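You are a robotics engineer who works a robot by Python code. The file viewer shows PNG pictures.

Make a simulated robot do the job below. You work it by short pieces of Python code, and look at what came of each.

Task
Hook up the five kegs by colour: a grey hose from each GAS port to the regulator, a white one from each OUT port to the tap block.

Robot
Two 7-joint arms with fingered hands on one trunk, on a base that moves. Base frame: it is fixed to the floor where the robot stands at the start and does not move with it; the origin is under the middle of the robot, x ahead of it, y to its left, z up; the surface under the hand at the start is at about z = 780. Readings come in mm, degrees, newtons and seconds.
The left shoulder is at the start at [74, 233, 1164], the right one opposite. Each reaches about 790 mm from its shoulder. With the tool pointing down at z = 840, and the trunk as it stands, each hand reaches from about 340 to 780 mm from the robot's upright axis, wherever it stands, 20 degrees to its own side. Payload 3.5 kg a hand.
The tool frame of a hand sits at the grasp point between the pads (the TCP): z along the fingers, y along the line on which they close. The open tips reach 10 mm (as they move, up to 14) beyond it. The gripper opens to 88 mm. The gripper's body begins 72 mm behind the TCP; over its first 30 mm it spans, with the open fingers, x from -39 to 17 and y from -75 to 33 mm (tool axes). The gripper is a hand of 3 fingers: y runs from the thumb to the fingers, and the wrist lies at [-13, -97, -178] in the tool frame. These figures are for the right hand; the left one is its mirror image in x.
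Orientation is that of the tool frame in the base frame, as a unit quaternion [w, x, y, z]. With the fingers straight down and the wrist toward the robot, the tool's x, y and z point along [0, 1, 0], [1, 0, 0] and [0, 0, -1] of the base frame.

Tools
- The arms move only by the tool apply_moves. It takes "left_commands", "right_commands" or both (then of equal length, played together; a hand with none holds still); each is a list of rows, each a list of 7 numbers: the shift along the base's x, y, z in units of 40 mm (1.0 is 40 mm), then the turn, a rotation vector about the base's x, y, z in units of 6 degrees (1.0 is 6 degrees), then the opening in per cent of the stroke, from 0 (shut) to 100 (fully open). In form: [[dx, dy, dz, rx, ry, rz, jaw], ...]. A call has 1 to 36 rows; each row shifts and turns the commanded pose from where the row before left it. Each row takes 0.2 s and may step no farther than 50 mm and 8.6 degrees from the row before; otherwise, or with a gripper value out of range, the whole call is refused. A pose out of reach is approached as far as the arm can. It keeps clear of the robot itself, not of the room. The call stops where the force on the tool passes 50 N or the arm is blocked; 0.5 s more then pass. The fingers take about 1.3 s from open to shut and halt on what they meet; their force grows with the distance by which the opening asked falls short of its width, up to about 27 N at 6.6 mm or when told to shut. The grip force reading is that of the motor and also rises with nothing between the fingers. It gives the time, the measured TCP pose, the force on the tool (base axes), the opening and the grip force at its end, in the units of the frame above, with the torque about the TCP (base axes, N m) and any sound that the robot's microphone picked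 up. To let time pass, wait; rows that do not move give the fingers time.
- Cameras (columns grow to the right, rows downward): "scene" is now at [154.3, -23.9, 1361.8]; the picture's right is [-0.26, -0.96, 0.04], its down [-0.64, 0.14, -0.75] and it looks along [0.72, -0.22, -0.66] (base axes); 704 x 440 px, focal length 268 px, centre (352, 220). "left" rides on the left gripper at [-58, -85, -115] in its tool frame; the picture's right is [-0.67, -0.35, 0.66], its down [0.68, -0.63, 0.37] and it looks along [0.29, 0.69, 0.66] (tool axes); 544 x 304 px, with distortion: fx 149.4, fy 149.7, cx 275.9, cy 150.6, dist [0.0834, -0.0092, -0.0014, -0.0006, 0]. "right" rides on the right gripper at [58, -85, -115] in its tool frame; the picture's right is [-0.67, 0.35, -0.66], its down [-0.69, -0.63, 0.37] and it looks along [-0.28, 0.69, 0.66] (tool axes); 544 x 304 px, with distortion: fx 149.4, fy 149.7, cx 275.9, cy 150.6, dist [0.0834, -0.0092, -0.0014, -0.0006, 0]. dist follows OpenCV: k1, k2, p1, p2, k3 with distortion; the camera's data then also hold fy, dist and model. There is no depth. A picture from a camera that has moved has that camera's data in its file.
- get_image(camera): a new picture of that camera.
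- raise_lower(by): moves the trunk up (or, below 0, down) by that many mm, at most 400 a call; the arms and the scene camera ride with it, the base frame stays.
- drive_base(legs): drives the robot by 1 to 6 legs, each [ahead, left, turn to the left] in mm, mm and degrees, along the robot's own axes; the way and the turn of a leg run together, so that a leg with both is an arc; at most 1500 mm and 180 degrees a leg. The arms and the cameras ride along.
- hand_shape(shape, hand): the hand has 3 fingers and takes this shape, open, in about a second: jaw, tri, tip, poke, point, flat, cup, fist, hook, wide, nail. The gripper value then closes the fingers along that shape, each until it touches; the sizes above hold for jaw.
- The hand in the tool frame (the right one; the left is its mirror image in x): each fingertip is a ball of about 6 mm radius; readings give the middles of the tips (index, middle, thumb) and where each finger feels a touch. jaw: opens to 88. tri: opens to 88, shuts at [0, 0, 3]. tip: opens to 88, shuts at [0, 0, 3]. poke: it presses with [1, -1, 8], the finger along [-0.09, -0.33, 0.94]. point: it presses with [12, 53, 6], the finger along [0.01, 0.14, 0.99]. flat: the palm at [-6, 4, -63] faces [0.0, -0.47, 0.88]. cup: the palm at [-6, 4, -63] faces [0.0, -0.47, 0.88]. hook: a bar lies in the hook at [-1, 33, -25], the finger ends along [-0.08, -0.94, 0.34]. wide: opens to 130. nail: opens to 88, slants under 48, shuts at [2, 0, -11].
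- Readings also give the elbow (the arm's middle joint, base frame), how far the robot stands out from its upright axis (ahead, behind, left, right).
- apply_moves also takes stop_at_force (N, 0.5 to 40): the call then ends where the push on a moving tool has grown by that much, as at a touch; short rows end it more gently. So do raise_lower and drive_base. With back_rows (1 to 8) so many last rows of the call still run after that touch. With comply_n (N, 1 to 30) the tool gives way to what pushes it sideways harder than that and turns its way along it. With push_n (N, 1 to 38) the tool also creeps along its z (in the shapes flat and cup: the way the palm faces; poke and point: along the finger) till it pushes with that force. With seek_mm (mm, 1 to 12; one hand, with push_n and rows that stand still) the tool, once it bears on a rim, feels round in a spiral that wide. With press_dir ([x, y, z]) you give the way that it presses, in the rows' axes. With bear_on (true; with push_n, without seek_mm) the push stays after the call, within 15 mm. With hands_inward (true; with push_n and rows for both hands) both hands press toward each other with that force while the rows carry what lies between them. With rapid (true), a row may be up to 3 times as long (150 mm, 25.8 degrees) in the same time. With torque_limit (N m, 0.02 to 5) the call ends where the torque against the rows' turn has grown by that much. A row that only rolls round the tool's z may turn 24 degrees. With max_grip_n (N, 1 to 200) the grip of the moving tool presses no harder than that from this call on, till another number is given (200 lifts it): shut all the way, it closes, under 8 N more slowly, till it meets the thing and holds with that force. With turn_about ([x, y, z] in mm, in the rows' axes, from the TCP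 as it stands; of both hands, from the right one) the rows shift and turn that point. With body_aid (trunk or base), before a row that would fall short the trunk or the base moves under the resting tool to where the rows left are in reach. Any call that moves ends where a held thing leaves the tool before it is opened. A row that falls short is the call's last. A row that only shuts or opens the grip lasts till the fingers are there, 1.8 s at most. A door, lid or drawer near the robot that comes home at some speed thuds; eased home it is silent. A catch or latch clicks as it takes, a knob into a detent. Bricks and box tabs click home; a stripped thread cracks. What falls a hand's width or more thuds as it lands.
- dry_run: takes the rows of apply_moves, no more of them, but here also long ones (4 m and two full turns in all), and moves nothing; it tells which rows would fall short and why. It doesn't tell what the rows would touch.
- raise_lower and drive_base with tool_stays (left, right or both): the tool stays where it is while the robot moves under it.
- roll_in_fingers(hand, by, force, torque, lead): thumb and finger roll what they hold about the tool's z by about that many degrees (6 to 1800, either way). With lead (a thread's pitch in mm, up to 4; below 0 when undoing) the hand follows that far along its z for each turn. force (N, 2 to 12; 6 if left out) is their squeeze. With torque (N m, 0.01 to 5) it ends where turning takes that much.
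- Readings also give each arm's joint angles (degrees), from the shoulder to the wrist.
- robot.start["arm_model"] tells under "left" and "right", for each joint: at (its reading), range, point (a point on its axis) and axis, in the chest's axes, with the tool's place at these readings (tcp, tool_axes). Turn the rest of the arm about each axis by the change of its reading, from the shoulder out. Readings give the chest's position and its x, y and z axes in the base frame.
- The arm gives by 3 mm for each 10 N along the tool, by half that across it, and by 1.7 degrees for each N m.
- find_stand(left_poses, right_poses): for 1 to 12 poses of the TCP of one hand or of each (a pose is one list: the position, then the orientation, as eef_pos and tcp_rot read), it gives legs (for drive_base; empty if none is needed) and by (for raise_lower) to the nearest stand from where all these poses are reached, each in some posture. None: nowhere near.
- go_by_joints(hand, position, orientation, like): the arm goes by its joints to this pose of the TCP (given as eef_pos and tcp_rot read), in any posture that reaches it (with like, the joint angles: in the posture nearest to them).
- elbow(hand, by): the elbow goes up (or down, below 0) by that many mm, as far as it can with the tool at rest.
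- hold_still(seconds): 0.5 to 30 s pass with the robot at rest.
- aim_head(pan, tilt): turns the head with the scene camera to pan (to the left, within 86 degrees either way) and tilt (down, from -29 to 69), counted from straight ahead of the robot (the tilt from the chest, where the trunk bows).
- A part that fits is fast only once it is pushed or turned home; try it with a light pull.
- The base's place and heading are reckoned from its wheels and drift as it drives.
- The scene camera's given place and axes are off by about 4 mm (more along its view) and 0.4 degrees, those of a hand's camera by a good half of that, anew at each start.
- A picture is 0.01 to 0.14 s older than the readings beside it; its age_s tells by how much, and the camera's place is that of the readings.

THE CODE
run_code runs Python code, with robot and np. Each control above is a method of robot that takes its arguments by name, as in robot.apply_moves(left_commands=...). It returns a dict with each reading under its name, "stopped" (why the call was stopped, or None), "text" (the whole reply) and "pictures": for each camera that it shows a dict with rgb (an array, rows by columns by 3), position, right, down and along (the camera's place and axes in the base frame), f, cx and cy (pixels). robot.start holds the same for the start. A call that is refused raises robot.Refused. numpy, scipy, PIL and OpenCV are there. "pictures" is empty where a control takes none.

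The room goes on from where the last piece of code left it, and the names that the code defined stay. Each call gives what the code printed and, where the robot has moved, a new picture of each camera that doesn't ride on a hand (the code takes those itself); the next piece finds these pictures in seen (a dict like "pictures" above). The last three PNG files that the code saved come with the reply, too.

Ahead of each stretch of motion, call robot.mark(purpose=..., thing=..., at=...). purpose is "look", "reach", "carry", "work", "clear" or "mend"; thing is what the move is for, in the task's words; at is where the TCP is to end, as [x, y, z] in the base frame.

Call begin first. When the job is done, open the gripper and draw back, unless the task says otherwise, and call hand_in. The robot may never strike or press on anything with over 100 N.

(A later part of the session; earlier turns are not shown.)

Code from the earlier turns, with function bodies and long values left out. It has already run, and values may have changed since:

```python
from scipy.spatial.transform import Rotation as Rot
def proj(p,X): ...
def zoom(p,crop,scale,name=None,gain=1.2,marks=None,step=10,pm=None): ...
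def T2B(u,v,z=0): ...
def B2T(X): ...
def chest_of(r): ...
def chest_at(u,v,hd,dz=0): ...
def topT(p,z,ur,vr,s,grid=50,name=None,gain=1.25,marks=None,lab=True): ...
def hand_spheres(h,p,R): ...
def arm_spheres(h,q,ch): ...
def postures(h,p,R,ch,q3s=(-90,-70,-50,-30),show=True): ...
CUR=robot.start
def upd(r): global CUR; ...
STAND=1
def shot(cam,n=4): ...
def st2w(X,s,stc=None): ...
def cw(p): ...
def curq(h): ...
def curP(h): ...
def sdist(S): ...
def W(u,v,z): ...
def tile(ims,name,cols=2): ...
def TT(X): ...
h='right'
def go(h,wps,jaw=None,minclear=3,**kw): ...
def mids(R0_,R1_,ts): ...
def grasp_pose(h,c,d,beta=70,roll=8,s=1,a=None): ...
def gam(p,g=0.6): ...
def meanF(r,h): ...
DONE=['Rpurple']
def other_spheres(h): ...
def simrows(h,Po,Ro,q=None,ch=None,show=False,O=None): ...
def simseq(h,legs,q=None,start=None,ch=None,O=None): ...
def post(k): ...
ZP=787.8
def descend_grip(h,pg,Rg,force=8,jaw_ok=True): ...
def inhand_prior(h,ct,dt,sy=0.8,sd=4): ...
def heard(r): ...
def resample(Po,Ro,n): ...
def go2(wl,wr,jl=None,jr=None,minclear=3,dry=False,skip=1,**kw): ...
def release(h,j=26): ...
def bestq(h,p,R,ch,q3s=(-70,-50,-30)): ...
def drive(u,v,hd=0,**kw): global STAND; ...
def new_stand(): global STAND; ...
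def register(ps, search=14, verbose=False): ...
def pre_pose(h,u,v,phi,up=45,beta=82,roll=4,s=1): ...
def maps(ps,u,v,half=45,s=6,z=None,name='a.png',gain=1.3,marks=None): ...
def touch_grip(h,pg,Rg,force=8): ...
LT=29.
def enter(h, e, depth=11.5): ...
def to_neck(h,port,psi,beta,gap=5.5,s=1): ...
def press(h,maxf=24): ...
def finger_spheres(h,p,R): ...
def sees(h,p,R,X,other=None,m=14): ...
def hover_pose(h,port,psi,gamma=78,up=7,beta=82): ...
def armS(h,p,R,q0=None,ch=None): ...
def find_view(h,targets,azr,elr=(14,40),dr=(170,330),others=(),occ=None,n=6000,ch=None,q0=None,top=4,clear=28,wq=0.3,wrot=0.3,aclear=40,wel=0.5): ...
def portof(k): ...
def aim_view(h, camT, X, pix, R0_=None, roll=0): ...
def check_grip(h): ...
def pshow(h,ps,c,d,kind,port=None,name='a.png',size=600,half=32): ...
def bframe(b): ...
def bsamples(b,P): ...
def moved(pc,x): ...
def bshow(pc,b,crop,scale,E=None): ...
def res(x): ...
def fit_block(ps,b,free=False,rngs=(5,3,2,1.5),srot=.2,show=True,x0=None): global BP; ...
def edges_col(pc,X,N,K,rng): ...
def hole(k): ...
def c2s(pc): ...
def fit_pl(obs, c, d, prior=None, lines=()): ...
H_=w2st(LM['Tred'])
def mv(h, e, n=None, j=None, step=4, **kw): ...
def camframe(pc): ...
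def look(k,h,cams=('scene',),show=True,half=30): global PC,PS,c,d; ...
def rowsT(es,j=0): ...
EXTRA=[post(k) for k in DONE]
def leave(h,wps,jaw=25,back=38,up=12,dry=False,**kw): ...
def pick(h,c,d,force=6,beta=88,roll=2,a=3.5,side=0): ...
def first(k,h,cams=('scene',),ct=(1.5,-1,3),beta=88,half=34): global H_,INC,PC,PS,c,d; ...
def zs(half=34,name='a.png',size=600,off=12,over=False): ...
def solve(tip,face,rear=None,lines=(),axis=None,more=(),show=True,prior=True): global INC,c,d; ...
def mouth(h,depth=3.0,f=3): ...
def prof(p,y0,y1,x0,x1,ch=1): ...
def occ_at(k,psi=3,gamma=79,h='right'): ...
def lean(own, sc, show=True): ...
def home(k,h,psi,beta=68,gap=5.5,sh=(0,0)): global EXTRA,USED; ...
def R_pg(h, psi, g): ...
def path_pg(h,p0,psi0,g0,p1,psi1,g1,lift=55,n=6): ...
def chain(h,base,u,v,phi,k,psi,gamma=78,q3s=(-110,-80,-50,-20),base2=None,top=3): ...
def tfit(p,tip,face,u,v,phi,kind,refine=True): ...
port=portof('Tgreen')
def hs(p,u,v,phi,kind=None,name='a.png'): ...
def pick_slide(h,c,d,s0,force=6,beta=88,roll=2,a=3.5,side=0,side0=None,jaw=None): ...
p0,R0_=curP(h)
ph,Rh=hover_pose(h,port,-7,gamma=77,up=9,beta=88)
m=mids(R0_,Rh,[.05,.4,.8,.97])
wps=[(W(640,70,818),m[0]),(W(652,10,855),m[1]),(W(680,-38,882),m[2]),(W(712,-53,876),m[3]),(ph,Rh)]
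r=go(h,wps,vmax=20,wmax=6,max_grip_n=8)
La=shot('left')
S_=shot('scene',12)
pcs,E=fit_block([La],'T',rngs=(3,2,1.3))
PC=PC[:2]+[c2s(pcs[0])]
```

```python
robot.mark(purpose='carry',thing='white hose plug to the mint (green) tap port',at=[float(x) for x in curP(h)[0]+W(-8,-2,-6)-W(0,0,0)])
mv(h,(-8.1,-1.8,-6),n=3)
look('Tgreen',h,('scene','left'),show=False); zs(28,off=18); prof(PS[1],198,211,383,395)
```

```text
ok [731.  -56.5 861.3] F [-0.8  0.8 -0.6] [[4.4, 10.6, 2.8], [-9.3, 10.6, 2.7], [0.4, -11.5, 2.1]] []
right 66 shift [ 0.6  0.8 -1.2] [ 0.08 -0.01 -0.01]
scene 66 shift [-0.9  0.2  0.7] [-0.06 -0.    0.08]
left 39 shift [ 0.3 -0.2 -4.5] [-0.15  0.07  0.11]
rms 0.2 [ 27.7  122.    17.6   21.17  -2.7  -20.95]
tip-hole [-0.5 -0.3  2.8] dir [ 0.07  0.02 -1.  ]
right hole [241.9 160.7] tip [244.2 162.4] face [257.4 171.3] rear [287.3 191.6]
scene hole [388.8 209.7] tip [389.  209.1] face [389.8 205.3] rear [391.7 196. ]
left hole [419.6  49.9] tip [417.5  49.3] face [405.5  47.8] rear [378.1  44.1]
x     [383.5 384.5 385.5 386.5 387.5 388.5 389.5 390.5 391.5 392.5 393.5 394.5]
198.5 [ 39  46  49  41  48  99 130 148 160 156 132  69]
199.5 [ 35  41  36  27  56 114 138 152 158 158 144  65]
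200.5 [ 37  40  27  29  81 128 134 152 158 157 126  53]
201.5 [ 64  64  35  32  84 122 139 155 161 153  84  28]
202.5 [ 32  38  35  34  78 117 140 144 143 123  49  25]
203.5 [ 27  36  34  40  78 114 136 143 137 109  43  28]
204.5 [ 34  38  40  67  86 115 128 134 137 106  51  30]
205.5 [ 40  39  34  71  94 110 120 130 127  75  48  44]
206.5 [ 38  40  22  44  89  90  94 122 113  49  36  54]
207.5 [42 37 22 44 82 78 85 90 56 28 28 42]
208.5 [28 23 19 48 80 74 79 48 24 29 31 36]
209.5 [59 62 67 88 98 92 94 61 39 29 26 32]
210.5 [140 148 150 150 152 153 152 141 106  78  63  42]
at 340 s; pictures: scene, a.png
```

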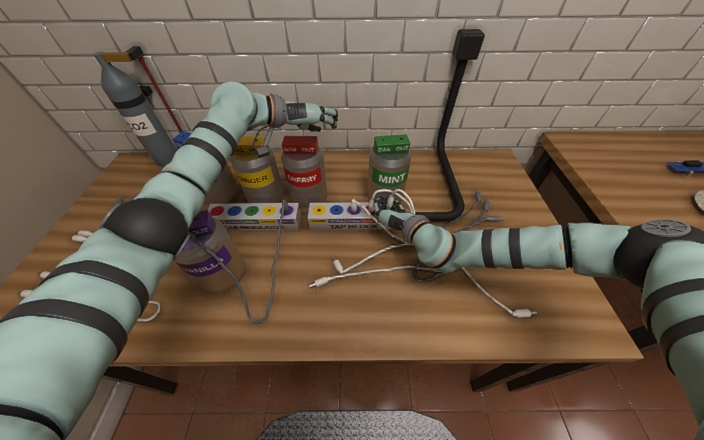

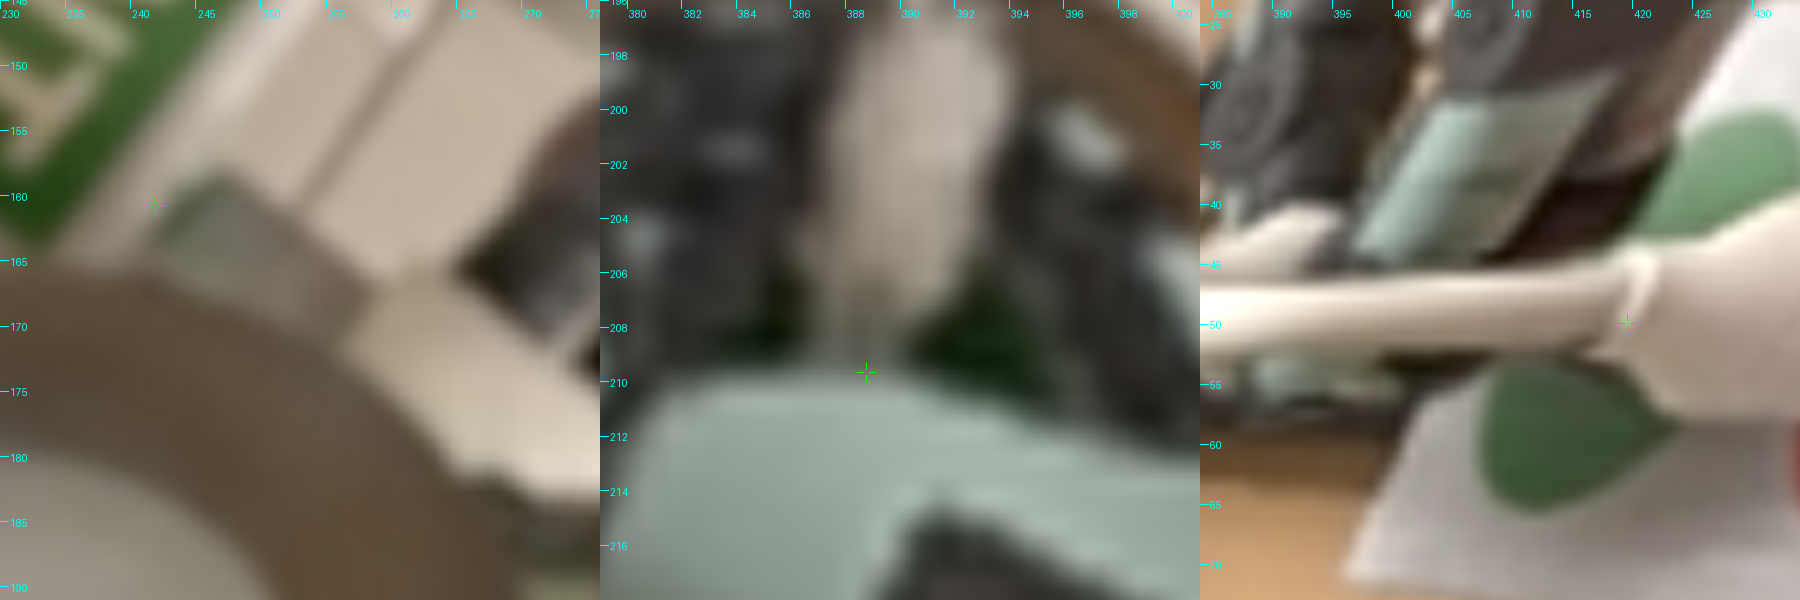

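```python
robot.mark(purpose='work',thing='white hose plug into the mint (green) tap port',at=[float(x) for x in H_+np.array([0,0,20])])
pb=curP(h)[0]
r=upd(robot.apply_moves(right_commands=rowsT([(0,-.2,-1.5)]+[(0,0,-1.5)]*4),stop_at_force=4)); print(r['stopped'] is not None,B2T(curP(h)[0]-pb),B2T(r['right_force']),CUR['right_fingertips'])
look('Tgreen',h,('scene',),show=False); zs(28,off=18)
```

```text
False [ 0.42  0.9  -6.4 ] [-0.04  0.41  2.8 ] [[5.5, 11.2, 3.1], [-9.3, 10.6, 2.7], [0.4, -11.5, 2.1]]
right 64 shift [ 1.1  0.3 -0.8] [ 0.04  0.01 -0.01]
scene 68 shift [-1.1  0.3  0.6] [ 0.02 -0.04 -0.02]
rms 0.16 [ 27.7  122.    17.6   21.17  -2.7  -20.95]
tip-hole [-0.6 -0.9 -3.5] dir [ 0.07  0.02 -1.  ]
right hole [247.4 164. ] tip [244.2 162.4] face [257.4 171.3] rear [287.3 191.6]
scene hole [388.7 209.5] tip [388.9 210.6] face [389.7 206.8] rear [391.6 197.7]
at 342 s; pictures: scene, a.png
```

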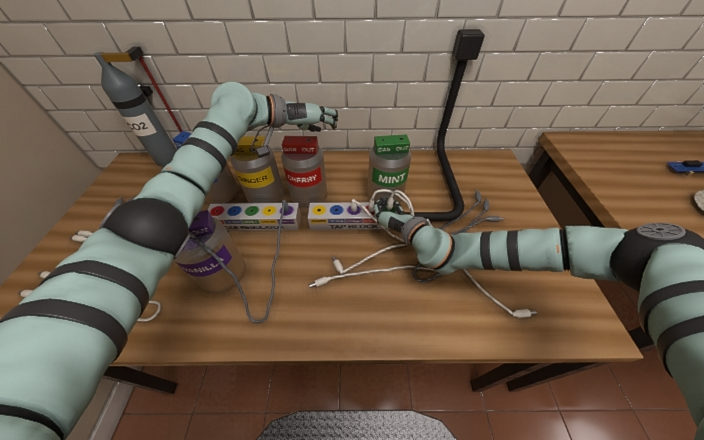

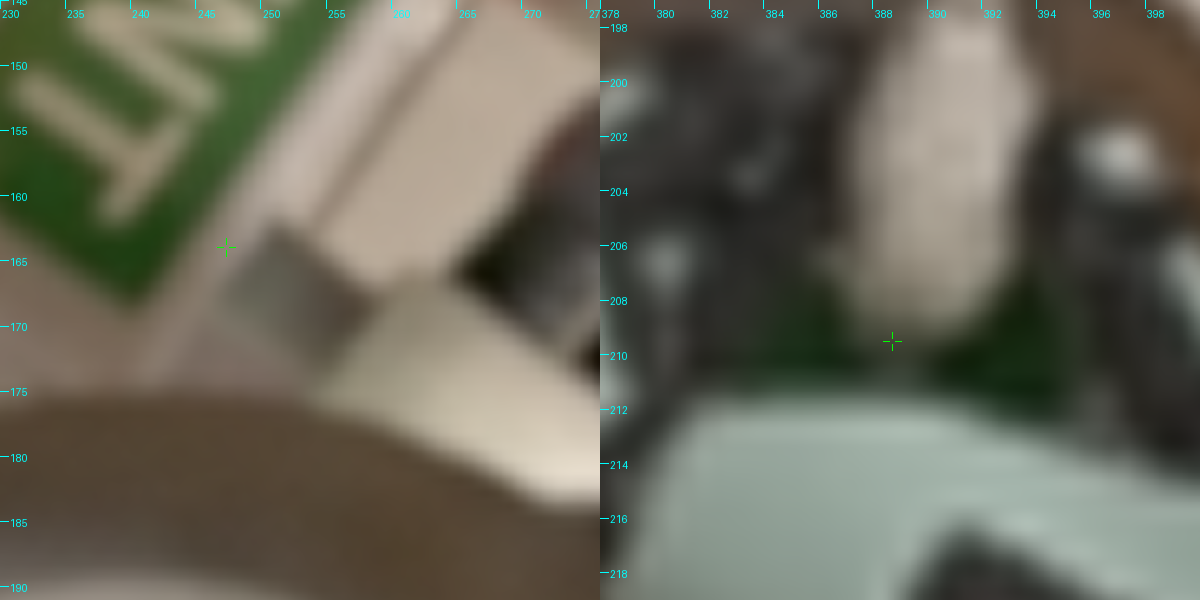

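```python
pb=curP(h)[0]
r=upd(robot.apply_moves(right_commands=rowsT([(.7,.3,-1.5)]*3+[(0,0,-1.5)]*4),stop_at_force=8,max_grip_n=9)); off=B2T(curP(h)[0]-pb); print(r['stopped'] is not None,off,B2T(r['right_force']),CUR['right_fingertips'])
if off[2]<-5: home('Tgreen',h,-7,sh=(-1,-1))
else: look('Tgreen',h,('scene',),show=False); zs(28,off=18)
```

```text
False [ 1.01  1.01 -9.3 ] [-1.85 -0.47  6.9 ] [[5.5, 11.2, 3.1], [-9.3, 10.6, 2.7], [0.4, -11.5, 2.1]]
neck off [ 0.39 -0.76 -3.42] None
shut [[4.7, 8.7, 3.7], [-9.2, 0.6, 3.5], [-0.4, -8.2, 2.8]] [[6.0, 4.2, 3.3], None, [3.4, -4.4, 1.7]]
False F [ 2.22  0.92 22.2 ] moved [ 3.88 -0.7  -8.9 ] ['heard: snap']
SNAP
at 349 s; pictures: scene
```

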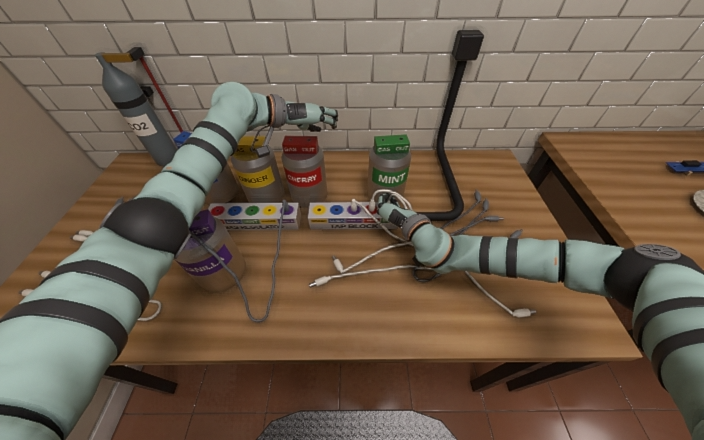

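```python
Sa=shot('scene',8); topT(cw(gam(Sa,.8)),ZP,(440,560),(-390,-250),5,grid=10,name='a.png')
```

```text
at 349 s; pictures: a.png
```

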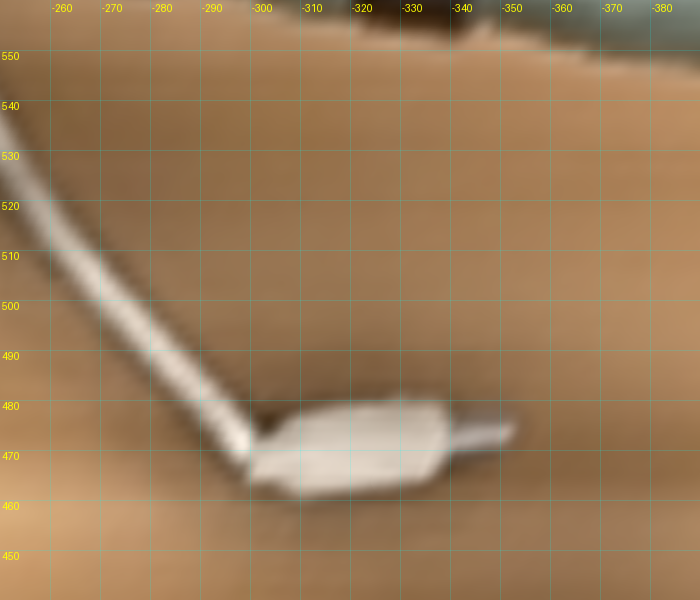

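```python
chain('right',(110,40,0),471,-318,-84,'Ogreen',-10,gamma=86)
pp,RR=curP(h); pre,Rp=pre_pose(h,471,-318,-84,up=32,beta=88,roll=2)
wps=[(W(660,-58,905),R_pg(h,-3,60)),(W(600,-100,945),R_pg(h,18,45)),(W(530,-210,930),R_pg(h,52,26)),(W(480,-300,872),R_pg(h,86,6)),(pre,Rp)]
leave(h,wps,dry=True)
```

```text
right (110, 40, 0) (471, -318, -84) Ogreen -10 3
    m37 -106 [83, 69, -110, 97, -98, 96, 0] [87, 49, -94, 82, -27, -35, 56] (22, 'green', 1)
    m2 -106 [62, 70, -80, 97, -119, 115, -5] [51, 27, -25, 80, -162, 25, 104] (22, 'green', 1)
    m2 -106 [42, 64, -50, 96, -149, 142, -22] [51, -9, 23, 80, -159, 51, 32] (22, 'green', 1)
leave 21 {'qend': array([ 108.,   57., -145.,   96.,  -69.,   80.,   -6.]), 'err': 0.0, 'marg': 2, 'clear': (23, 'post2', 0)}
at 349 s; pictures: none, as the robot has not moved
```

```python
robot.mark(purpose='reach',thing='white hose plug for the mint (green) keg OUT port',at=[float(x) for x in pre])
r=leave(h,wps,jaw=29,back=45)
Ra=shot('right'); Sa=shot('scene',12)
hs(Ra,471,-318,-84)
topT(cw(gam(Sa,.8)),786,(460,880),(-420,160),2.6,grid=20,name='b.png')
```

```text
t 354.9 stop=None | T [ 467.5 -315.4  823.7] F [0.5 0.1 0.1] w 26.4 gf 0.1 q [  99   66 -128   98  -85   91   -2] || right joints allow a turn about the tool's z of: [130.0, -110.0]
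at 355 s; pictures: scene, a.png, b.png
```

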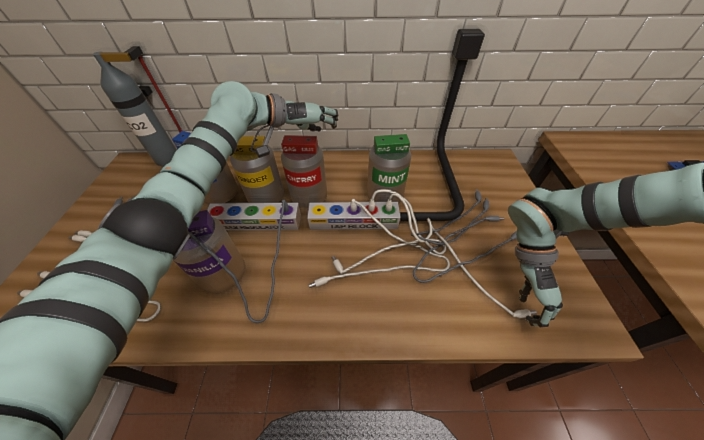

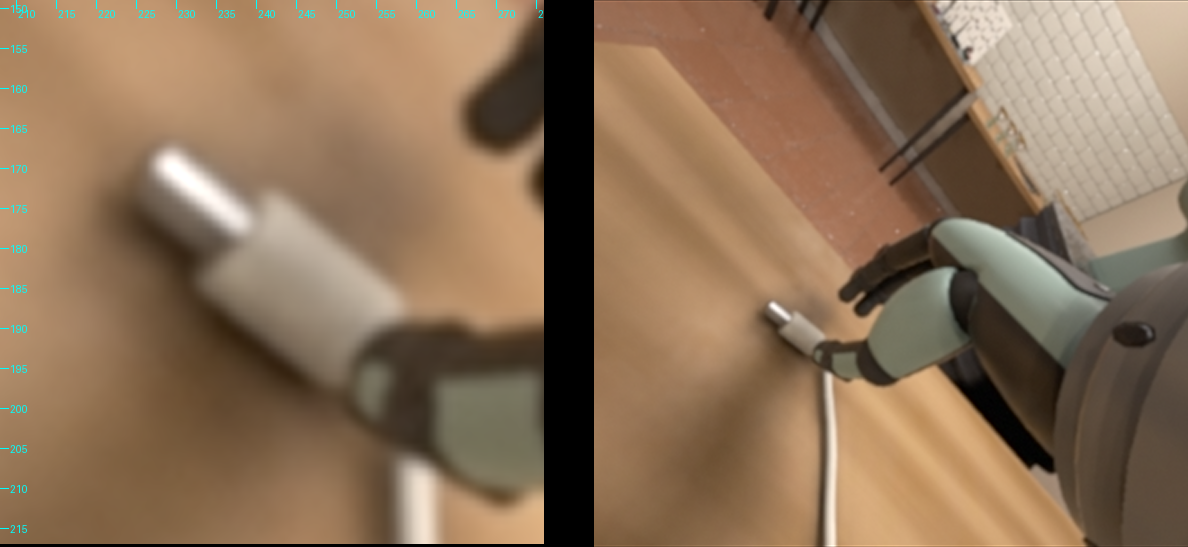

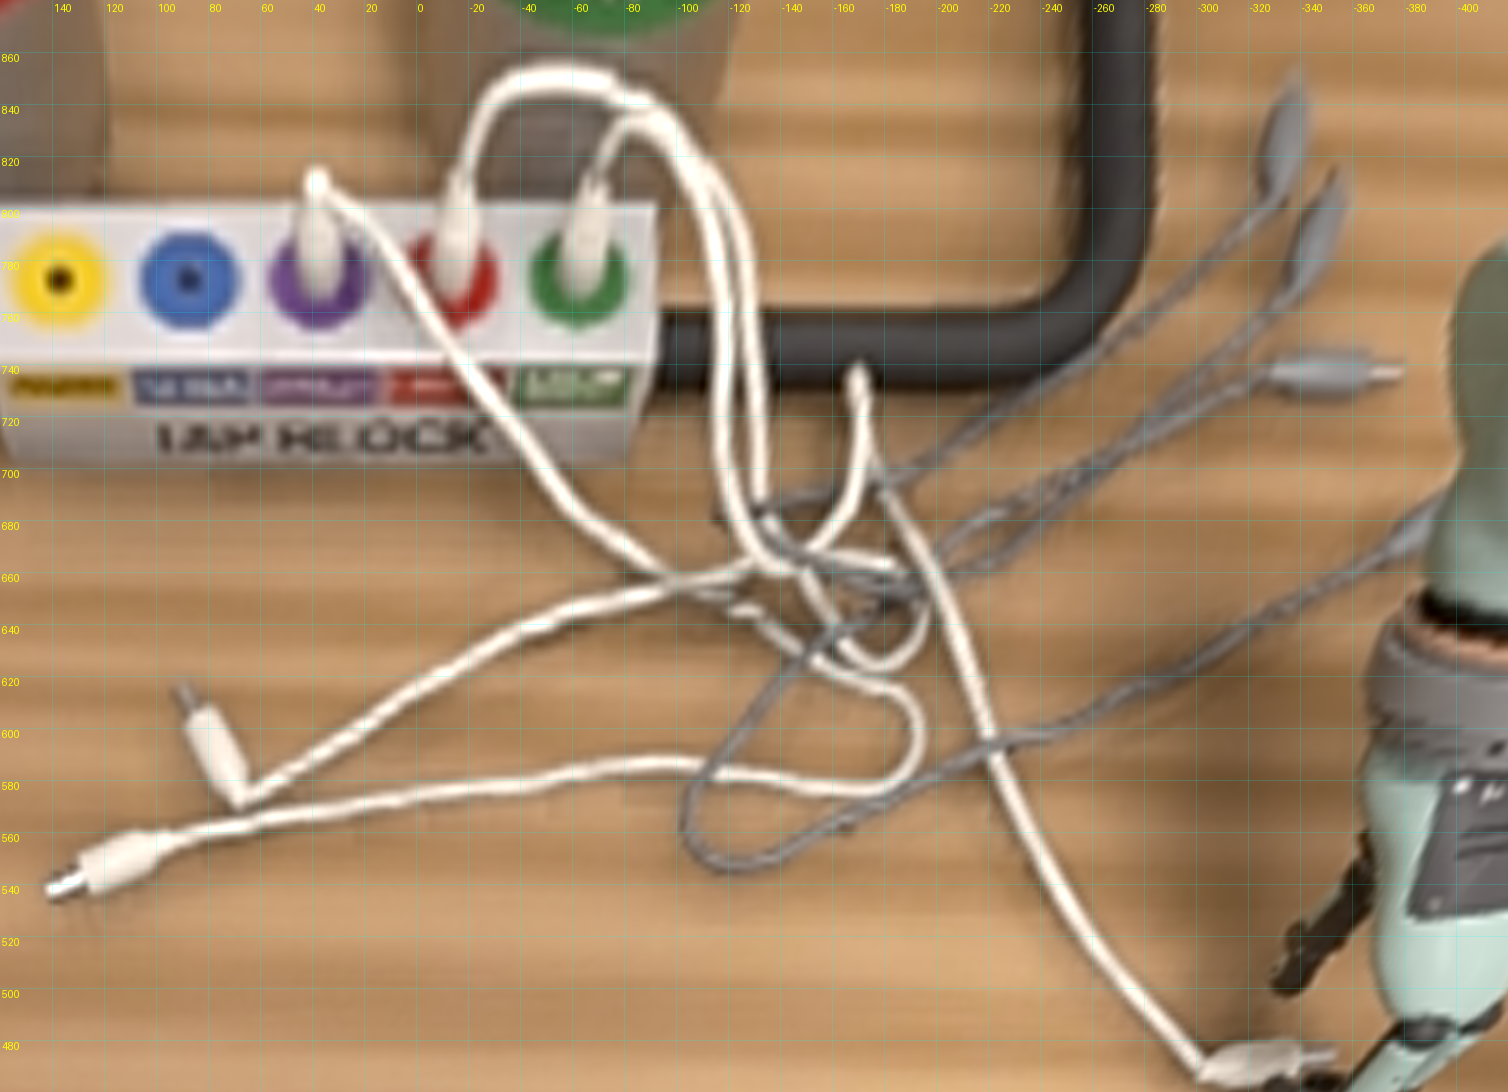

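```python
def pose7(p,R): q=Rot.from_matrix(R).as_quat(); return [float(x) for x in p]+[float(q[3]),float(q[0]),float(q[1]),float(q[2])]
for nm,(u,v,phi) in{'G3front':(690,-402,-55),'G2right':(788,-345,-22),'G3back':(737,-346,-90)}.items():
    p,R=pre_pose('right',u,v,phi,up=0,beta=88,roll=2)
    r=robot.find_stand(right_poses=[pose7(p,R)]); print(nm,{k:v for k,v in r.items() if k in('legs','by')},r['text'][:200] if 'legs' not in r else '')
for base in[(120,40,0),(120,-100,0),(120,40,20),(120,-100,20),(120,-100,35),(120,-250,30)]:
    for nm,(u,v,phi) in{'G3front':(690,-402,-55),'G2right':(788,-345,-22)}.items():
        p,R=pre_pose('right',u,v,phi,up=0,beta=88,roll=2); print(base,nm,bestq('right',p,R,chest_at(*base),q3s=(-125,-95)))
print(CUR['stands out'],CUR['chest position'],CUR['chest axes'])
```

```text
G3front {'legs': [[75.0, -75.0, 0.0]], 'by': -100.0} 
G2right {'legs': [[75.0, 0.0, 0.0]], 'by': -200.0} 
G3back {'legs': [[150.0, -75.0, 0.0]], 'by': -100.0} 
(120, 40, 0) G3front []
(120, 40, 0) G2right []
(120, -100, 0) G3front []
(120, -100, 0) G2right []
(120, 40, 20) G3front ['[78, 70, -125, 53, -94, 97, -54] m22 c21', '[78, 70, -125, 53, 145, -97, -175] m-3 c21', '[65, 73, -95, 54, -118, 110, -57] m45 c21', '[65, 73, -95, 54, 132, -110, -166] m5 c21']
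(120, 40, 20) G2right ['[80, 56, -125, 40, -102, 89, -73] m22 c19', '[80, 56, -125, 40, 131, -89, 159] m12 c19', '[70, 59, -95, 40, -130, 101, -78] m33 c19', '[70, 59, -95, 40, 112, -101, 165] m7 c19']
(120, -100, 20) G3front ['[87, 62, -125, 66, -93, 100, -36] m22 c21', '[87, 62, -125, 66, 148, -100, -155] m16 c21', '[72, 66, -95, 66, -120, 116, -40] m44 c21', '[72, 66, -95, 66, 138, -116, -143] m25 c21']
(120, -100, 20) G2right ['[86, 45, -125, 43, -104, 99, -64] m22 c19', '[86, 45, -125, 43, 137, -99, 176] m-3 c19', '[76, 48, -95, 44, -135, 113, -71] m28 c19', '[76, 48, -95, 44, 119, -113, -176] m-4 c19']
(120, -100, 35) G3front ['[80, 86, -125, 80, -93, 91, -30] m22 c21', '[80, 86, -125, 80, 141, -91, -156] m15 c21', '[60, 89, -95, 80, -108, 102, -32] m52 c21', '[60, 89, -95, 80, 136, -102, -148] m23 c21']
(120, -100, 35) G2right ['[83, 72, -125, 67, -105, 90, -51] m22 c19', '[83, 72, -125, 67, 129, -90, -178] m-6 c19', '[67, 75, -95, 67, -127, 105, -57] m37 c19', '[67, 75, -95, 67, 120, -105, -171] m1 c19']
(120, -250, 30) G3front ['[90, 62, -125, 75, -86, 97, -19] m22 c21', '[90, 62, -125, 75, 153, -97, -141] m11 c21', '[73, 66, -95, 76, -111, 114, -22] m49 c21', '[73, 66, -95, 75, 144, -114, -126] m19 c21']
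(120, -250, 30) G2right ['[88, 43, -125, 47, -100, 104, -55] m22 c19', '[88, 43, -125, 47, 145, -104, -170] m2 c19', '[77, 47, -95, 47, -133, 120, -61] m31 c19', '[77, 47, -95, 47, 129, -120, -159] m12 c19']
[754.0, 237.0, 346.0, 509.0] [124.9, -9.6, 1149.3] [[0.9272, -0.3462, -0.1429], [0.3499, 0.9368, 0.0008], [0.1336, -0.0507, 0.9897]]
at 355 s; pictures: scene
```

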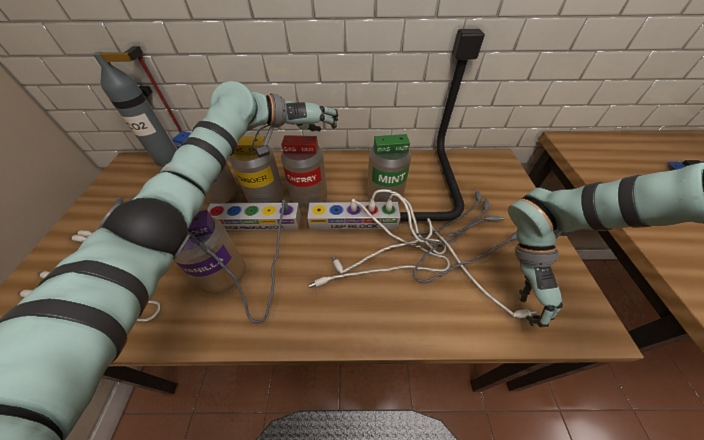

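```python
for base in[(110,40,25),(110,0,30)]:
    chain('right',base,690,-402,-55,'Rgreen',20,q3s=(-125,-95),top=2)
    chain('right',base,788,-345,-22,'Ryellow',8,q3s=(-125,-95),top=2)
    chain('right',base,471,-318,-84,'Ogreen',-10,gamma=86,q3s=(-125,-95),top=2)
pl_,Rl_=curP('left')
for psi,g in[(-30,40),(0,45),(30,30)]:
    Re=R_pg('left',psi,g); m=mids(Rl_,Re,[.15,.6])
    simseq('left',[((psi,g),[(W(790,150,1075),m[0]),(W(600,300,1110),m[1]),(W(470,430,1080),Re)])])
```

```text
right (110, 40, 25) (690, -402, -55) Rgreen 20 2
    m36 -105 [61, 79, -95, 55, -112, 104, -56] [78, 32, -97, 74, -30, -40, 61] (5, 'post0', 2)
    m22 -105 [76, 76, -125, 54, -90, 92, -54] [54, 25, -55, 73, -21, -21, 3] (5, 'post0', 2)
right (110, 40, 25) (788, -345, -22) Ryellow 8 2
    m12 210 [77, 62, -125, 40, 132, -86, 156] [100, 23, -135, 83, 4, -71, 93] (-21, 'green', 1)
    m10 210 [67, 65, -95, 41, 115, -97, 162] [90, 31, -117, 83, -5, -65, 75] (-21, 'green', 1)
right (110, 40, 25) (471, -318, -84) Ogreen -10 2
    m3 -106 [51, 104, -95, 113, -95, 80, 5] [111, 80, -142, 107, 123, 63, -128] (22, 'green', 1)
    m2 -106 [78, 103, -125, 113, -92, 75, 5] [110, 81, -141, 107, 123, 63, -128] (22, 'green', 1)
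right (110, 0, 30) (690, -402, -55) Rgreen 20 2
    m44 -105 [58, 86, -95, 65, -108, 101, -47] [75, 32, -92, 71, -27, -40, 56] (5, 'post0', 2)
    m22 -105 [76, 83, -125, 64, -90, 90, -46] [53, 25, -52, 71, -22, -23, 3] (5, 'post0', 2)
right (110, 0, 30) (788, -345, -22) Ryellow 8 2
    m7 210 [79, 69, -125, 52, 130, -85, 164] [99, 25, -133, 81, 7, -71, 89] (-21, 'green', 1)
    m1 210 [65, 73, -95, 52, 116, -98, 170] [89, 32, -115, 81, -1, -67, 73] (-21, 'green', 1)
right (110, 0, 30) (471, -318, -84) Ogreen -10 4
    m2 -106 [76, 105, -125, 118, -91, 71, 12] [110, 84, -140, 111, -17, -66, 82] (22, 'green', 1)
    m2 -106 [76, 105, -125, 118, 128, -71, -128] [110, 84, -141, 111, 127, 67, -134] (22, 'green', 1)
(-30, 40) 15 {'qend': array([  10.,   68.,   33.,  108.,  162., -122.,  -63.]), 'err': 0.129, 'marg': 2, 'clear': (36, 'red', 2)}
(0, 45) 15 {'qend': array([-18.,  69.,  53., 124., 140., -85., -62.]), 'err': 0.0, 'marg': 20, 'clear': (36, 'red', 2)}
(30, 30) 15 {'qend': array([-16.,  75.,  53., 131., 122., -87., -15.]), 'err': 0.0, 'marg': 13, 'clear': (36, 'red', 2)}
at 355 s; pictures: none, as the robot has not moved
```

```python
for base in[(118,40,18),(118,70,22)]:
    chain('right',base,690,-402,-55,'Rgreen',20,q3s=(-125,-95),top=1)
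    chain('right',base,471,-318,-84,'Ogreen',-10,gamma=86,q3s=(-125,-95),top=1)
    ch=chest_at(*base); p0=T2B(788,-345,790); R0_=R_pg('right',158,-2)
    for q in postures('right',p0,R0_,ch,q3s=(-115,),show=False):
        if q[5]<0: continue
        wps=[(T2B(780,-340,830),R_pg('right',155,0)),(T2B(690,-270,930),R_pg('right',115,12)),(T2B(620,-100,980),R_pg('right',60,40)),(T2B(640,120,950),R_pg('right',20,65)),(T2B(733,262,866),R_pg('right',8,78))]
        print(q.round(0)); simseq('right',[('G2',wps)],q=q,start=(p0,R0_),ch=ch)
for psi,g in[(0,45),(20,30),(45,20)]:
    Re=R_pg('left',psi,g); m=mids(Rl_,Re,[.15,.6])
    simseq('left',[((psi,g),[(W(800,140,1065),m[0]),(W(660,300,1090),m[1]),(W(560,440,1080),Re)])])
```

```text
right (118, 40, 18) (690, -402, -55) Rgreen 20 2
    m22 -105 [79, 67, -125, 50, -93, 96, -55] [63, 18, -66, 65, -32, -19, 21] (5, 'post0', 2)
right (118, 40, 18) (471, -318, -84) Ogreen -10 2
    m30 -106 [58, 97, -95, 112, -100, 87, 6] [31, 55, -20, 103, 10, -30, -23] (22, 'green', 1)
[  77.   51. -115.   30. -108.   93.  -80.]
G2 27 {'qend': array([  86.,   24., -107.,   76.,  -10.,  -57.,   64.]), 'err': 0.0, 'marg': 17, 'clear': (9, 'post0', 2)}
right (118, 70, 22) (690, -402, -55) Rgreen 20 3
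    m33 -105 [62, 76, -95, 49, -114, 105, -60] [78, 33, -98, 78, -31, -41, 62] (5, 'post0', 2)
right (118, 70, 22) (471, -318, -84) Ogreen -10 2
    m24 -106 [51, 104, -95, 111, -96, 82, 0] [95, 87, -120, 107, 122, 53, -132] (22, 'green', 1)
[  74.   61. -115.   36. -106.   89.  -78.]
G2 27 {'qend': array([ 60.,  35., -74.,  87., -18., -48.,  32.]), 'err': 0.0, 'marg': 12, 'clear': (9, 'post0', 2)}
(0, 45) 13 {'qend': array([ -2.,  82.,  30., 109., 138., -75., -71.]), 'err': 0.0, 'marg': 26, 'clear': (36, 'red', 2)}
(20, 30) 13 {'qend': array([ -9.,  95.,  30., 110., 132., -66., -44.]), 'err': 0.0, 'marg': 30, 'clear': (36, 'red', 2)}
(45, 20) 13 {'qend': array([ 34., 122., -28., 116., 131., -42., -24.]), 'err': 0.0, 'marg': 25, 'clear': (36, 'red', 2)}
at 355 s; pictures: none, as the robot has not moved
```

```python
Re=R_pg('left',20,30); m=mids(Rl_,Re,[.15,.6]); wl=[(W(800,140,1065),m[0]),(W(660,300,1090),m[1]),(W(560,440,1080),Re)]
wr=[(W(520,-345,862),R_pg(h,103,-2)),(W(585,-380,862),R_pg(h,113,-2))]
robot.mark(purpose='reach',thing='grey hose plug for the mint (green) regulator port',at=[float(x) for x in W(690,-402,825)])
r=go2(wl,wr,jr=29)
r=drive(118,40,18,tool_stays='right')
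Sa=shot('scene',6); register([Sa]); print(TT(curP(h)[0]),curq(h))
topT(cw(gam(Sa,.8)),786,(560,880),(-480,-160),3,grid=20,name='b.png')
```

```text
13 rows (36, 'red', 2, 'left', 1) 0 [ -9.  95.  30. 110. 132. -66. -44.] [ 102.   56. -133.   69.  -90.  103.  -39.] 
t 358.5 stop=None | T [ 560.9  441.3 1081. ] F [-0.5 -0.4  0. ] w 24.8 gf 0.1 q [ -4  93  28 110 130 -70 -41] || left joints allow a turn about the tool's z of: [220.0, -130.0] ; right joints allow a turn about the tool's z of: [170.0, -170.0]
t 358.5 stop=None | T [ 587.1 -378.8  861. ] F [ 0.5 -0.1  0.7] w 26.4 gf 0.0 q [  99   58 -126   69  -96  107  -40] || left joints allow a turn about the tool's z of: [220.0, -130.0] ; right joints allow a turn about the tool's z of: [170.0, -170.0]
stop None base [110.6  36.4  18.2] []
stand 3 [ 4.89  0.79 -0.12] n 15 median err 0.05 bad []
[ 587.1 -376.6  861.4] [  98.8   90.2 -131.3   90.1 -100.2  100.   -30.2]
at 362 s; pictures: scene, b.png
```

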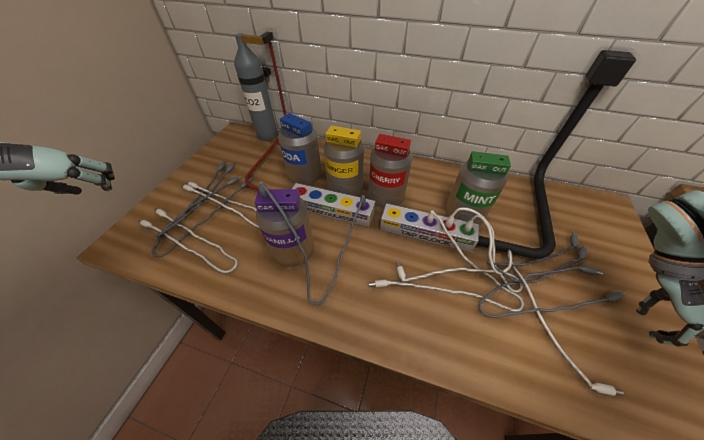

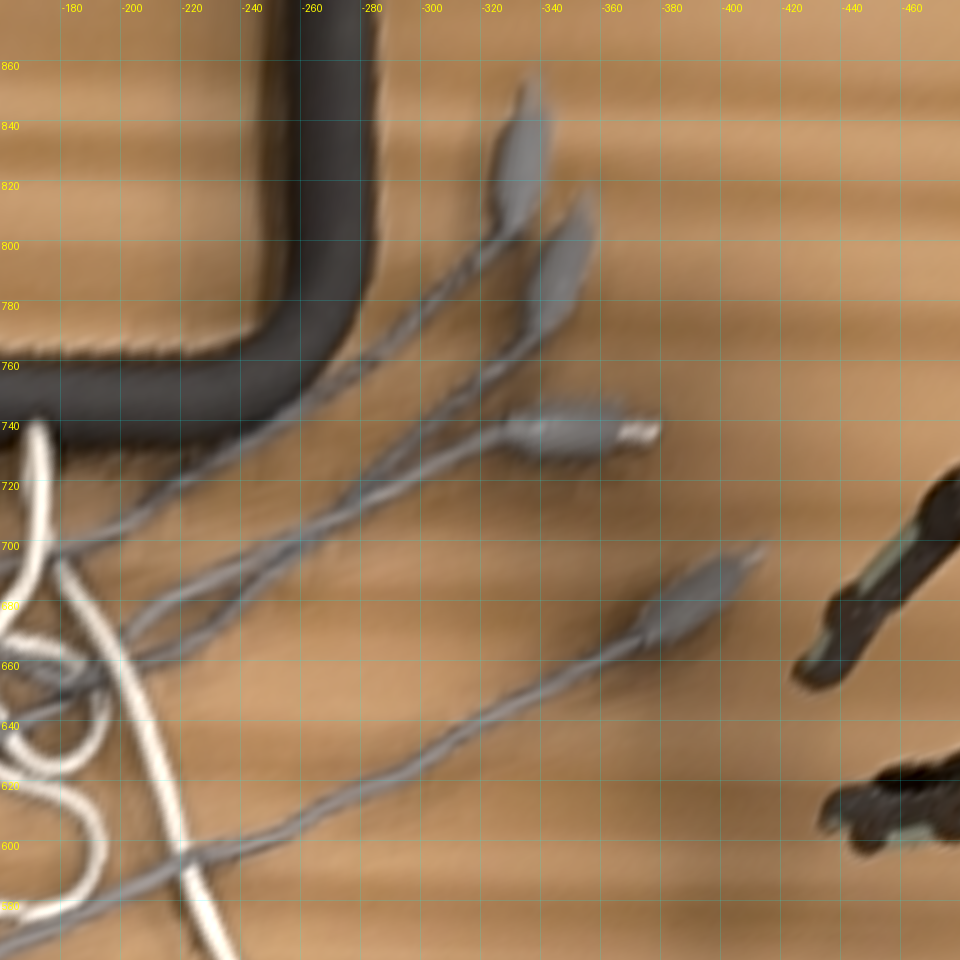

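```python
KIND='g'
pre,Rp=pre_pose(h,681,-390,-55,up=30,beta=88,roll=2); pp,RR=curP(h)
r=go(h,[(W(660,-388,848),mids(RR,Rp,[.8])[0]),(pre,Rp)])
Ra=shot('right'); hs(Ra,681,-390,-55)
```

```text
t 363.1 stop=None | T [ 680.1 -389.9  820.6] F [0.2 0.4 0.6] w 26.4 gf 0.2 q [  85   70 -125   58  -98  102  -53] || right joints allow a turn about the tool's z of: [50.0, -270.0]
at 363 s; pictures: scene, a.png
```

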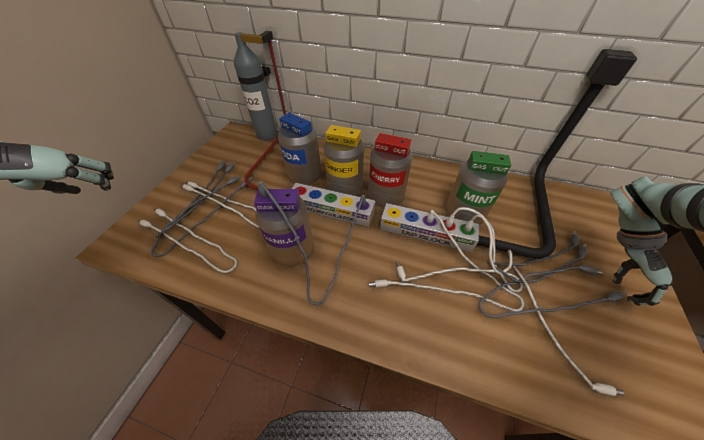

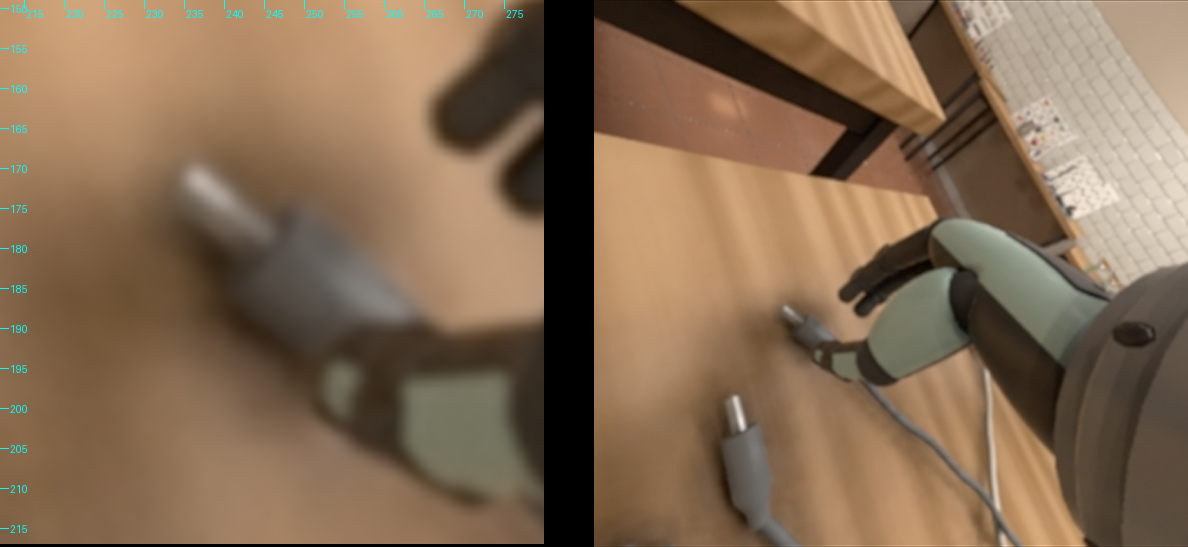

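```python
c,d=tfit(Ra,(235.2,171.8),(245.7,180.3),681,-390,-55,'g')
def room(h,k,psis,extra=(),gamma=78,up=-8):
    global EXTRA
    E0=EXTRA; EXTRA=[post(x) for x in list(DONE)+list(extra)]
    for psi in psis:
        p,R=hover_pose(h,portof(k),psi,gamma=gamma,up=up,beta=88); q=[q for q in postures(h,p,R,chest_of(CUR),q3s=(-100,-70),show=False) if q[5]<0]
        S=arm_spheres(h,q[0],chest_of(CUR))[0] if q else hand_spheres(h,p,R); F=finger_spheres(h,p,R)
        T=B2T(st2w(np.vstack([S,F])[:,:3],STAND)); rr=np.vstack([S,F])[:,3]
        def cyl(u,v,rad,top):
            a=np.hypot(T[:,0]-u,T[:,1]-v)-rad; b=T[:,2]-top; return round((np.hypot(np.maximum(a,0),np.maximum(b,0))+np.minimum(np.maximum(a,b),0)-rr).min())
        print(k,psi,'vanilla',cyl(577,355,56,950),'posts',{x:cyl(*post(x)) for x in list(DONE)+list(extra) if cyl(*post(x))<30},sdist(S),q[0].round(0) if q else None)
    EXTRA=E0
room(h,'Rgreen',(-5,5,15,25),['Ryellow']); room(h,'Ryellow',(-5,5,15,25),['Rgreen'])
```

```text
res [-0.4 -0.3  0.4  0.2]
[ 677.7 -388.4  787.8] (-53.9, 0.0)
fit [(31, 0.33)] sd [0.6 0.5 0.7 1.1 2.1]
plug [ 677.1 -388.6  787.8] (-53.4, 0.0)
Rgreen -5 vanilla 1 posts {'Ryellow': 11} (2, 'purple', 5) [  81.    6. -100.   52.    2.  -60.   55.]
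Rgreen 5 vanilla 7 posts {'Ryellow': 6} (8, 'purple', 5) [  81.   12. -100.   57.  -11.  -50.   57.]
Rgreen 15 vanilla 16 posts {'Ryellow': 1} (5, 'post5', 2) [  80.   16. -100.   59.  -28.  -40.   63.]
Rgreen 25 vanilla 27 posts {'Rpurple': 20, 'Ryellow': -4} (1, 'post5', 2) [  80.   19. -100.   57.  -54.  -30.   81.]
Ryellow -5 vanilla 28 posts {'Rpurple': 11, 'Rgreen': 0} (9, 'post5', 0) [  80.   16. -100.   67.    1.  -66.   57.]
Ryellow 5 vanilla 38 posts {'Rpurple': 6, 'Rgreen': 5} (9, 'post0', 2) [  79.   21. -100.   70.  -12.  -55.   58.]
Ryellow 15 vanilla 49 posts {'Rpurple': 1, 'Rgreen': 11} (5, 'post0', 2) [  79.   26. -100.   71.  -28.  -43.   63.]
Ryellow 25 vanilla 58 posts {'Rpurple': -4, 'Rgreen': 14} (1, 'post0', 2) [  78.   28. -100.   69.  -53.  -33.   78.]
at 363 s; pictures: none, as the robot has not moved
```

```python
port=portof('Rgreen'); ph,Rh=hover_pose(h,port,17,gamma=79,up=10,beta=88)
pg,Rg,_,_=grasp_pose(h,c,d,beta=88,roll=2,a=3.5)
def mk(p0): return [(p0+np.array([0,0,30]),R_pg(h,124,1)),(W(615,-290,905),R_pg(h,96,20)),(W(590,-120,945),R_pg(h,60,45)),(W(630,80,945),R_pg(h,35,64)),(W(680,230,925),R_pg(h,21,73)),(W(718,298,893),R_pg(h,17,78)),(ph,Rh)]
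simseq(h,[('carry',mk(pg))],start=(pg,Rg))
robot.mark(purpose='reach',thing='grey hose plug for the mint (green) regulator port',at=[float(x) for x in pg])
ct,dt=pick(h,c,d,force=8); check_grip(h)
robot.mark(purpose='carry',thing='grey hose plug to the mint (green) regulator port',at=[float(x) for x in ph])
r=go(h,mk(curP(h)[0]),vmax=29,wmax=6.5); print(CUR['right_fingertips'],heard(r))
first('Rgreen',h,('scene',),ct=(2.5,0,3),half=30)
```

```text
carry 24 {'qend': array([ 59.,  14., -56.,  62., -28., -19.,   6.]), 'err': 0.0, 'marg': 21, 'clear': (19, 'purple', 5)}
t 364.1 stop=None | T [ 675.9 -387.9  797.8] F [-0.7 -0.4 -0.4] w 26.4 gf 0.1 q [  82   69 -124   58  -98   99  -51] || right joints allow a turn about the tool's z of: [50.0, -270.0]
t 365.8 stop=stopped in row 6 (right hand): the force on the tool changed by as much as was asked; the commanded pose now lies on the row's line, as far along as the tool got | T [ 676.6 -387.6  790.5] F [0.2 0.5 1. ] w 25.8 gf 0.0 q [  81   68 -123   57  -98   97  -50] || right_touch: [-, -, [3.0, -21.6, 10.4]] ; right joints allow a turn about the tool's z of: [50.0, -270.0] ; stopped in row 6 (right hand): the force on the tool changed by as much as was asked; the commanded pose now lies on the row's line, as far along as the tool got
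off [0.81 0.01 0.03]
t 367.4 stop=None | T [ 676.5 -387.3  790.8] F [-0.3  0.9  2.9] w 5.4 gf 8.3 q [  81   68 -123   57  -98   98  -50] || right_touch: [[4.8, 3.9, 4.5], [-7.6, 4.3, 2.9], [-0.2, -11.4, 3.9]] ; right joints allow a turn about the tool's z of: [40.0, -260.0]
off [0.71 0.29 0.33] [[4.7, 8.6, 4.8], [-9.4, 8.3, 2.5], [-1.3, -14.0, 3.8]]
t 374.7 stop=None | T [732.  308.8 867.7] F [-0.2 -0.2 -0.2] w 5.5 gf 8.0 q [ 60  15 -59  64 -28 -21  10] || right_touch: [[4.7, 4.8, 4.0], [-7.1, 5.5, 3.9], [0.7, -10.4, 4.1]] ; right joints allow a turn about the tool's z of: [0.0, -100.0]
[[4.7, 8.6, 4.8], [-9.4, 8.3, 2.5], [0.0, -13.6, 3.5]] []
right 64 shift [ 0.7  1.9 -1.9] [-0.03  0.02  0.11]
scene 30 shift [ 0.4  0.  -0.4] [ 0.02 -0.01 -0.06]
rms 0.16 [ 27.7  122.    17.6   21.17  -2.7  -20.95]
right hole [238.1 156. ] tip [244.6 157.3] face [256.5 167.9] rear [281.7 190.6]
scene hole [331.1 198.3] tip [330.2 197.4] face [329.8 192.6] rear [328.9 181. ]
at 375 s; pictures: scene, a.png
```

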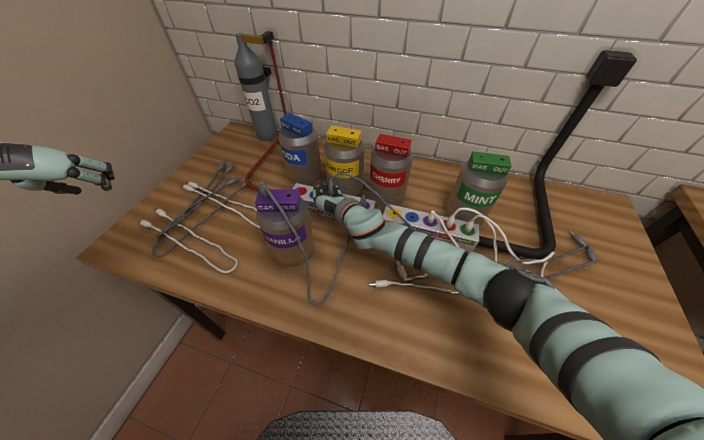

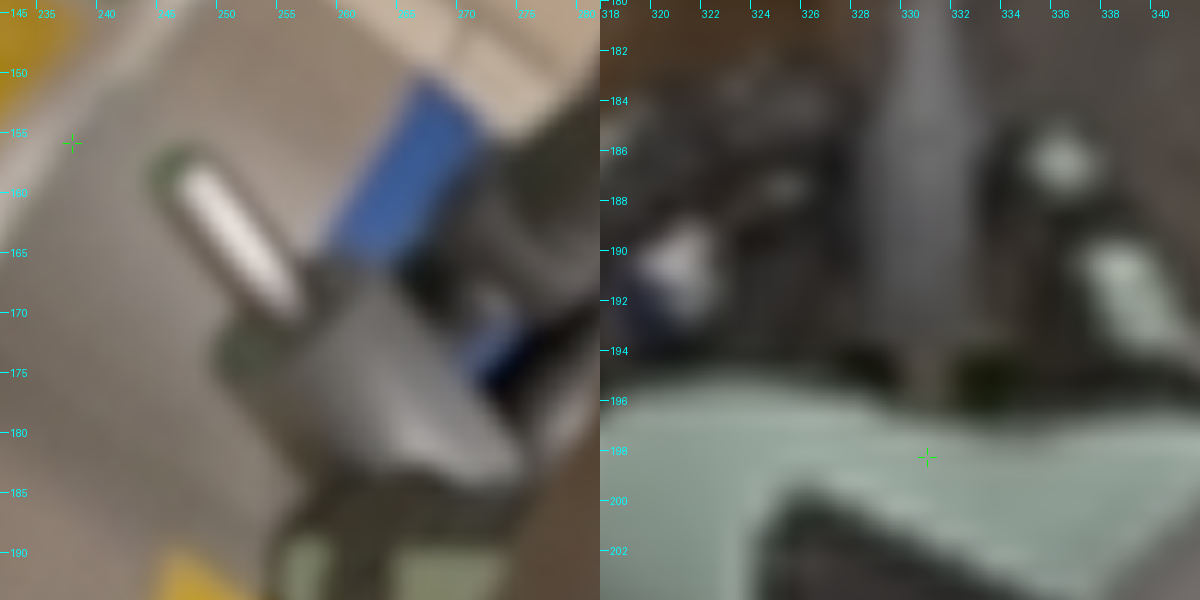

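```python
S_=shot('scene',16); prof(S_,180,198,325,337)
solve((246.0,158.0),(255.3,169.8),None,[(330.9,185),(330.7,190),(330.75,193),(330.9,195.2)],None)
```

```text
x     [325.5 326.5 327.5 328.5 329.5 330.5 331.5 332.5 333.5 334.5 335.5 336.5]
180.5 [39 39 52 54 63 85 89 56 53 59 62 60]
181.5 [42 40 50 53 59 89 92 64 55 58 61 59]
182.5 [40 38 43 52 59 90 94 68 55 53 60 59]
183.5 [52 51 40 44 65 93 97 76 57 57 60 58]
184.5 [59 58 40 40 72 94 96 82 63 55 56 61]
185.5 [41 38 30 47 75 85 90 86 60 37 66 93]
186.5 [ 33  27  21  47  71  88  92  78  40  38  92 137]
187.5 [65 36 23 46 67 82 86 72 29 28 52 86]
188.5 [34 25 27 43 65 76 80 69 30 31 36 34]
189.5 [28 29 25 40 62 71 76 68 36 35 38 29]
190.5 [36 31 25 38 61 71 72 61 42 39 31 39]
191.5 [35 32 34 41 58 67 68 60 45 42 28 30]
192.5 [32 32 40 43 56 60 63 61 49 39 28 29]
193.5 [30 32 35 39 50 57 60 60 55 42 30 30]
194.5 [38 40 28 16 25 56 59 37 27 27 30 30]
195.5 [89 76 61 48 33 55 59 31 21 25 28 28]
196.5 [148 147 140 127  92  78  69  51  40  48  50  55]
197.5 [151 152 151 149 145 142 132 119 102  98 100 117]
res [-0.2 -0.4  0.4  0.4 -0.7  0.3  0.2 -0.2] tip sd [1.2 1.2 0.4]
beta 102 dir [-0.37 -0.1  -0.92] tip-hole [-5.3 -2.   6.8] body-hole [ 5.5  0.8 33.6]
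at 375 s; pictures: a.png
```

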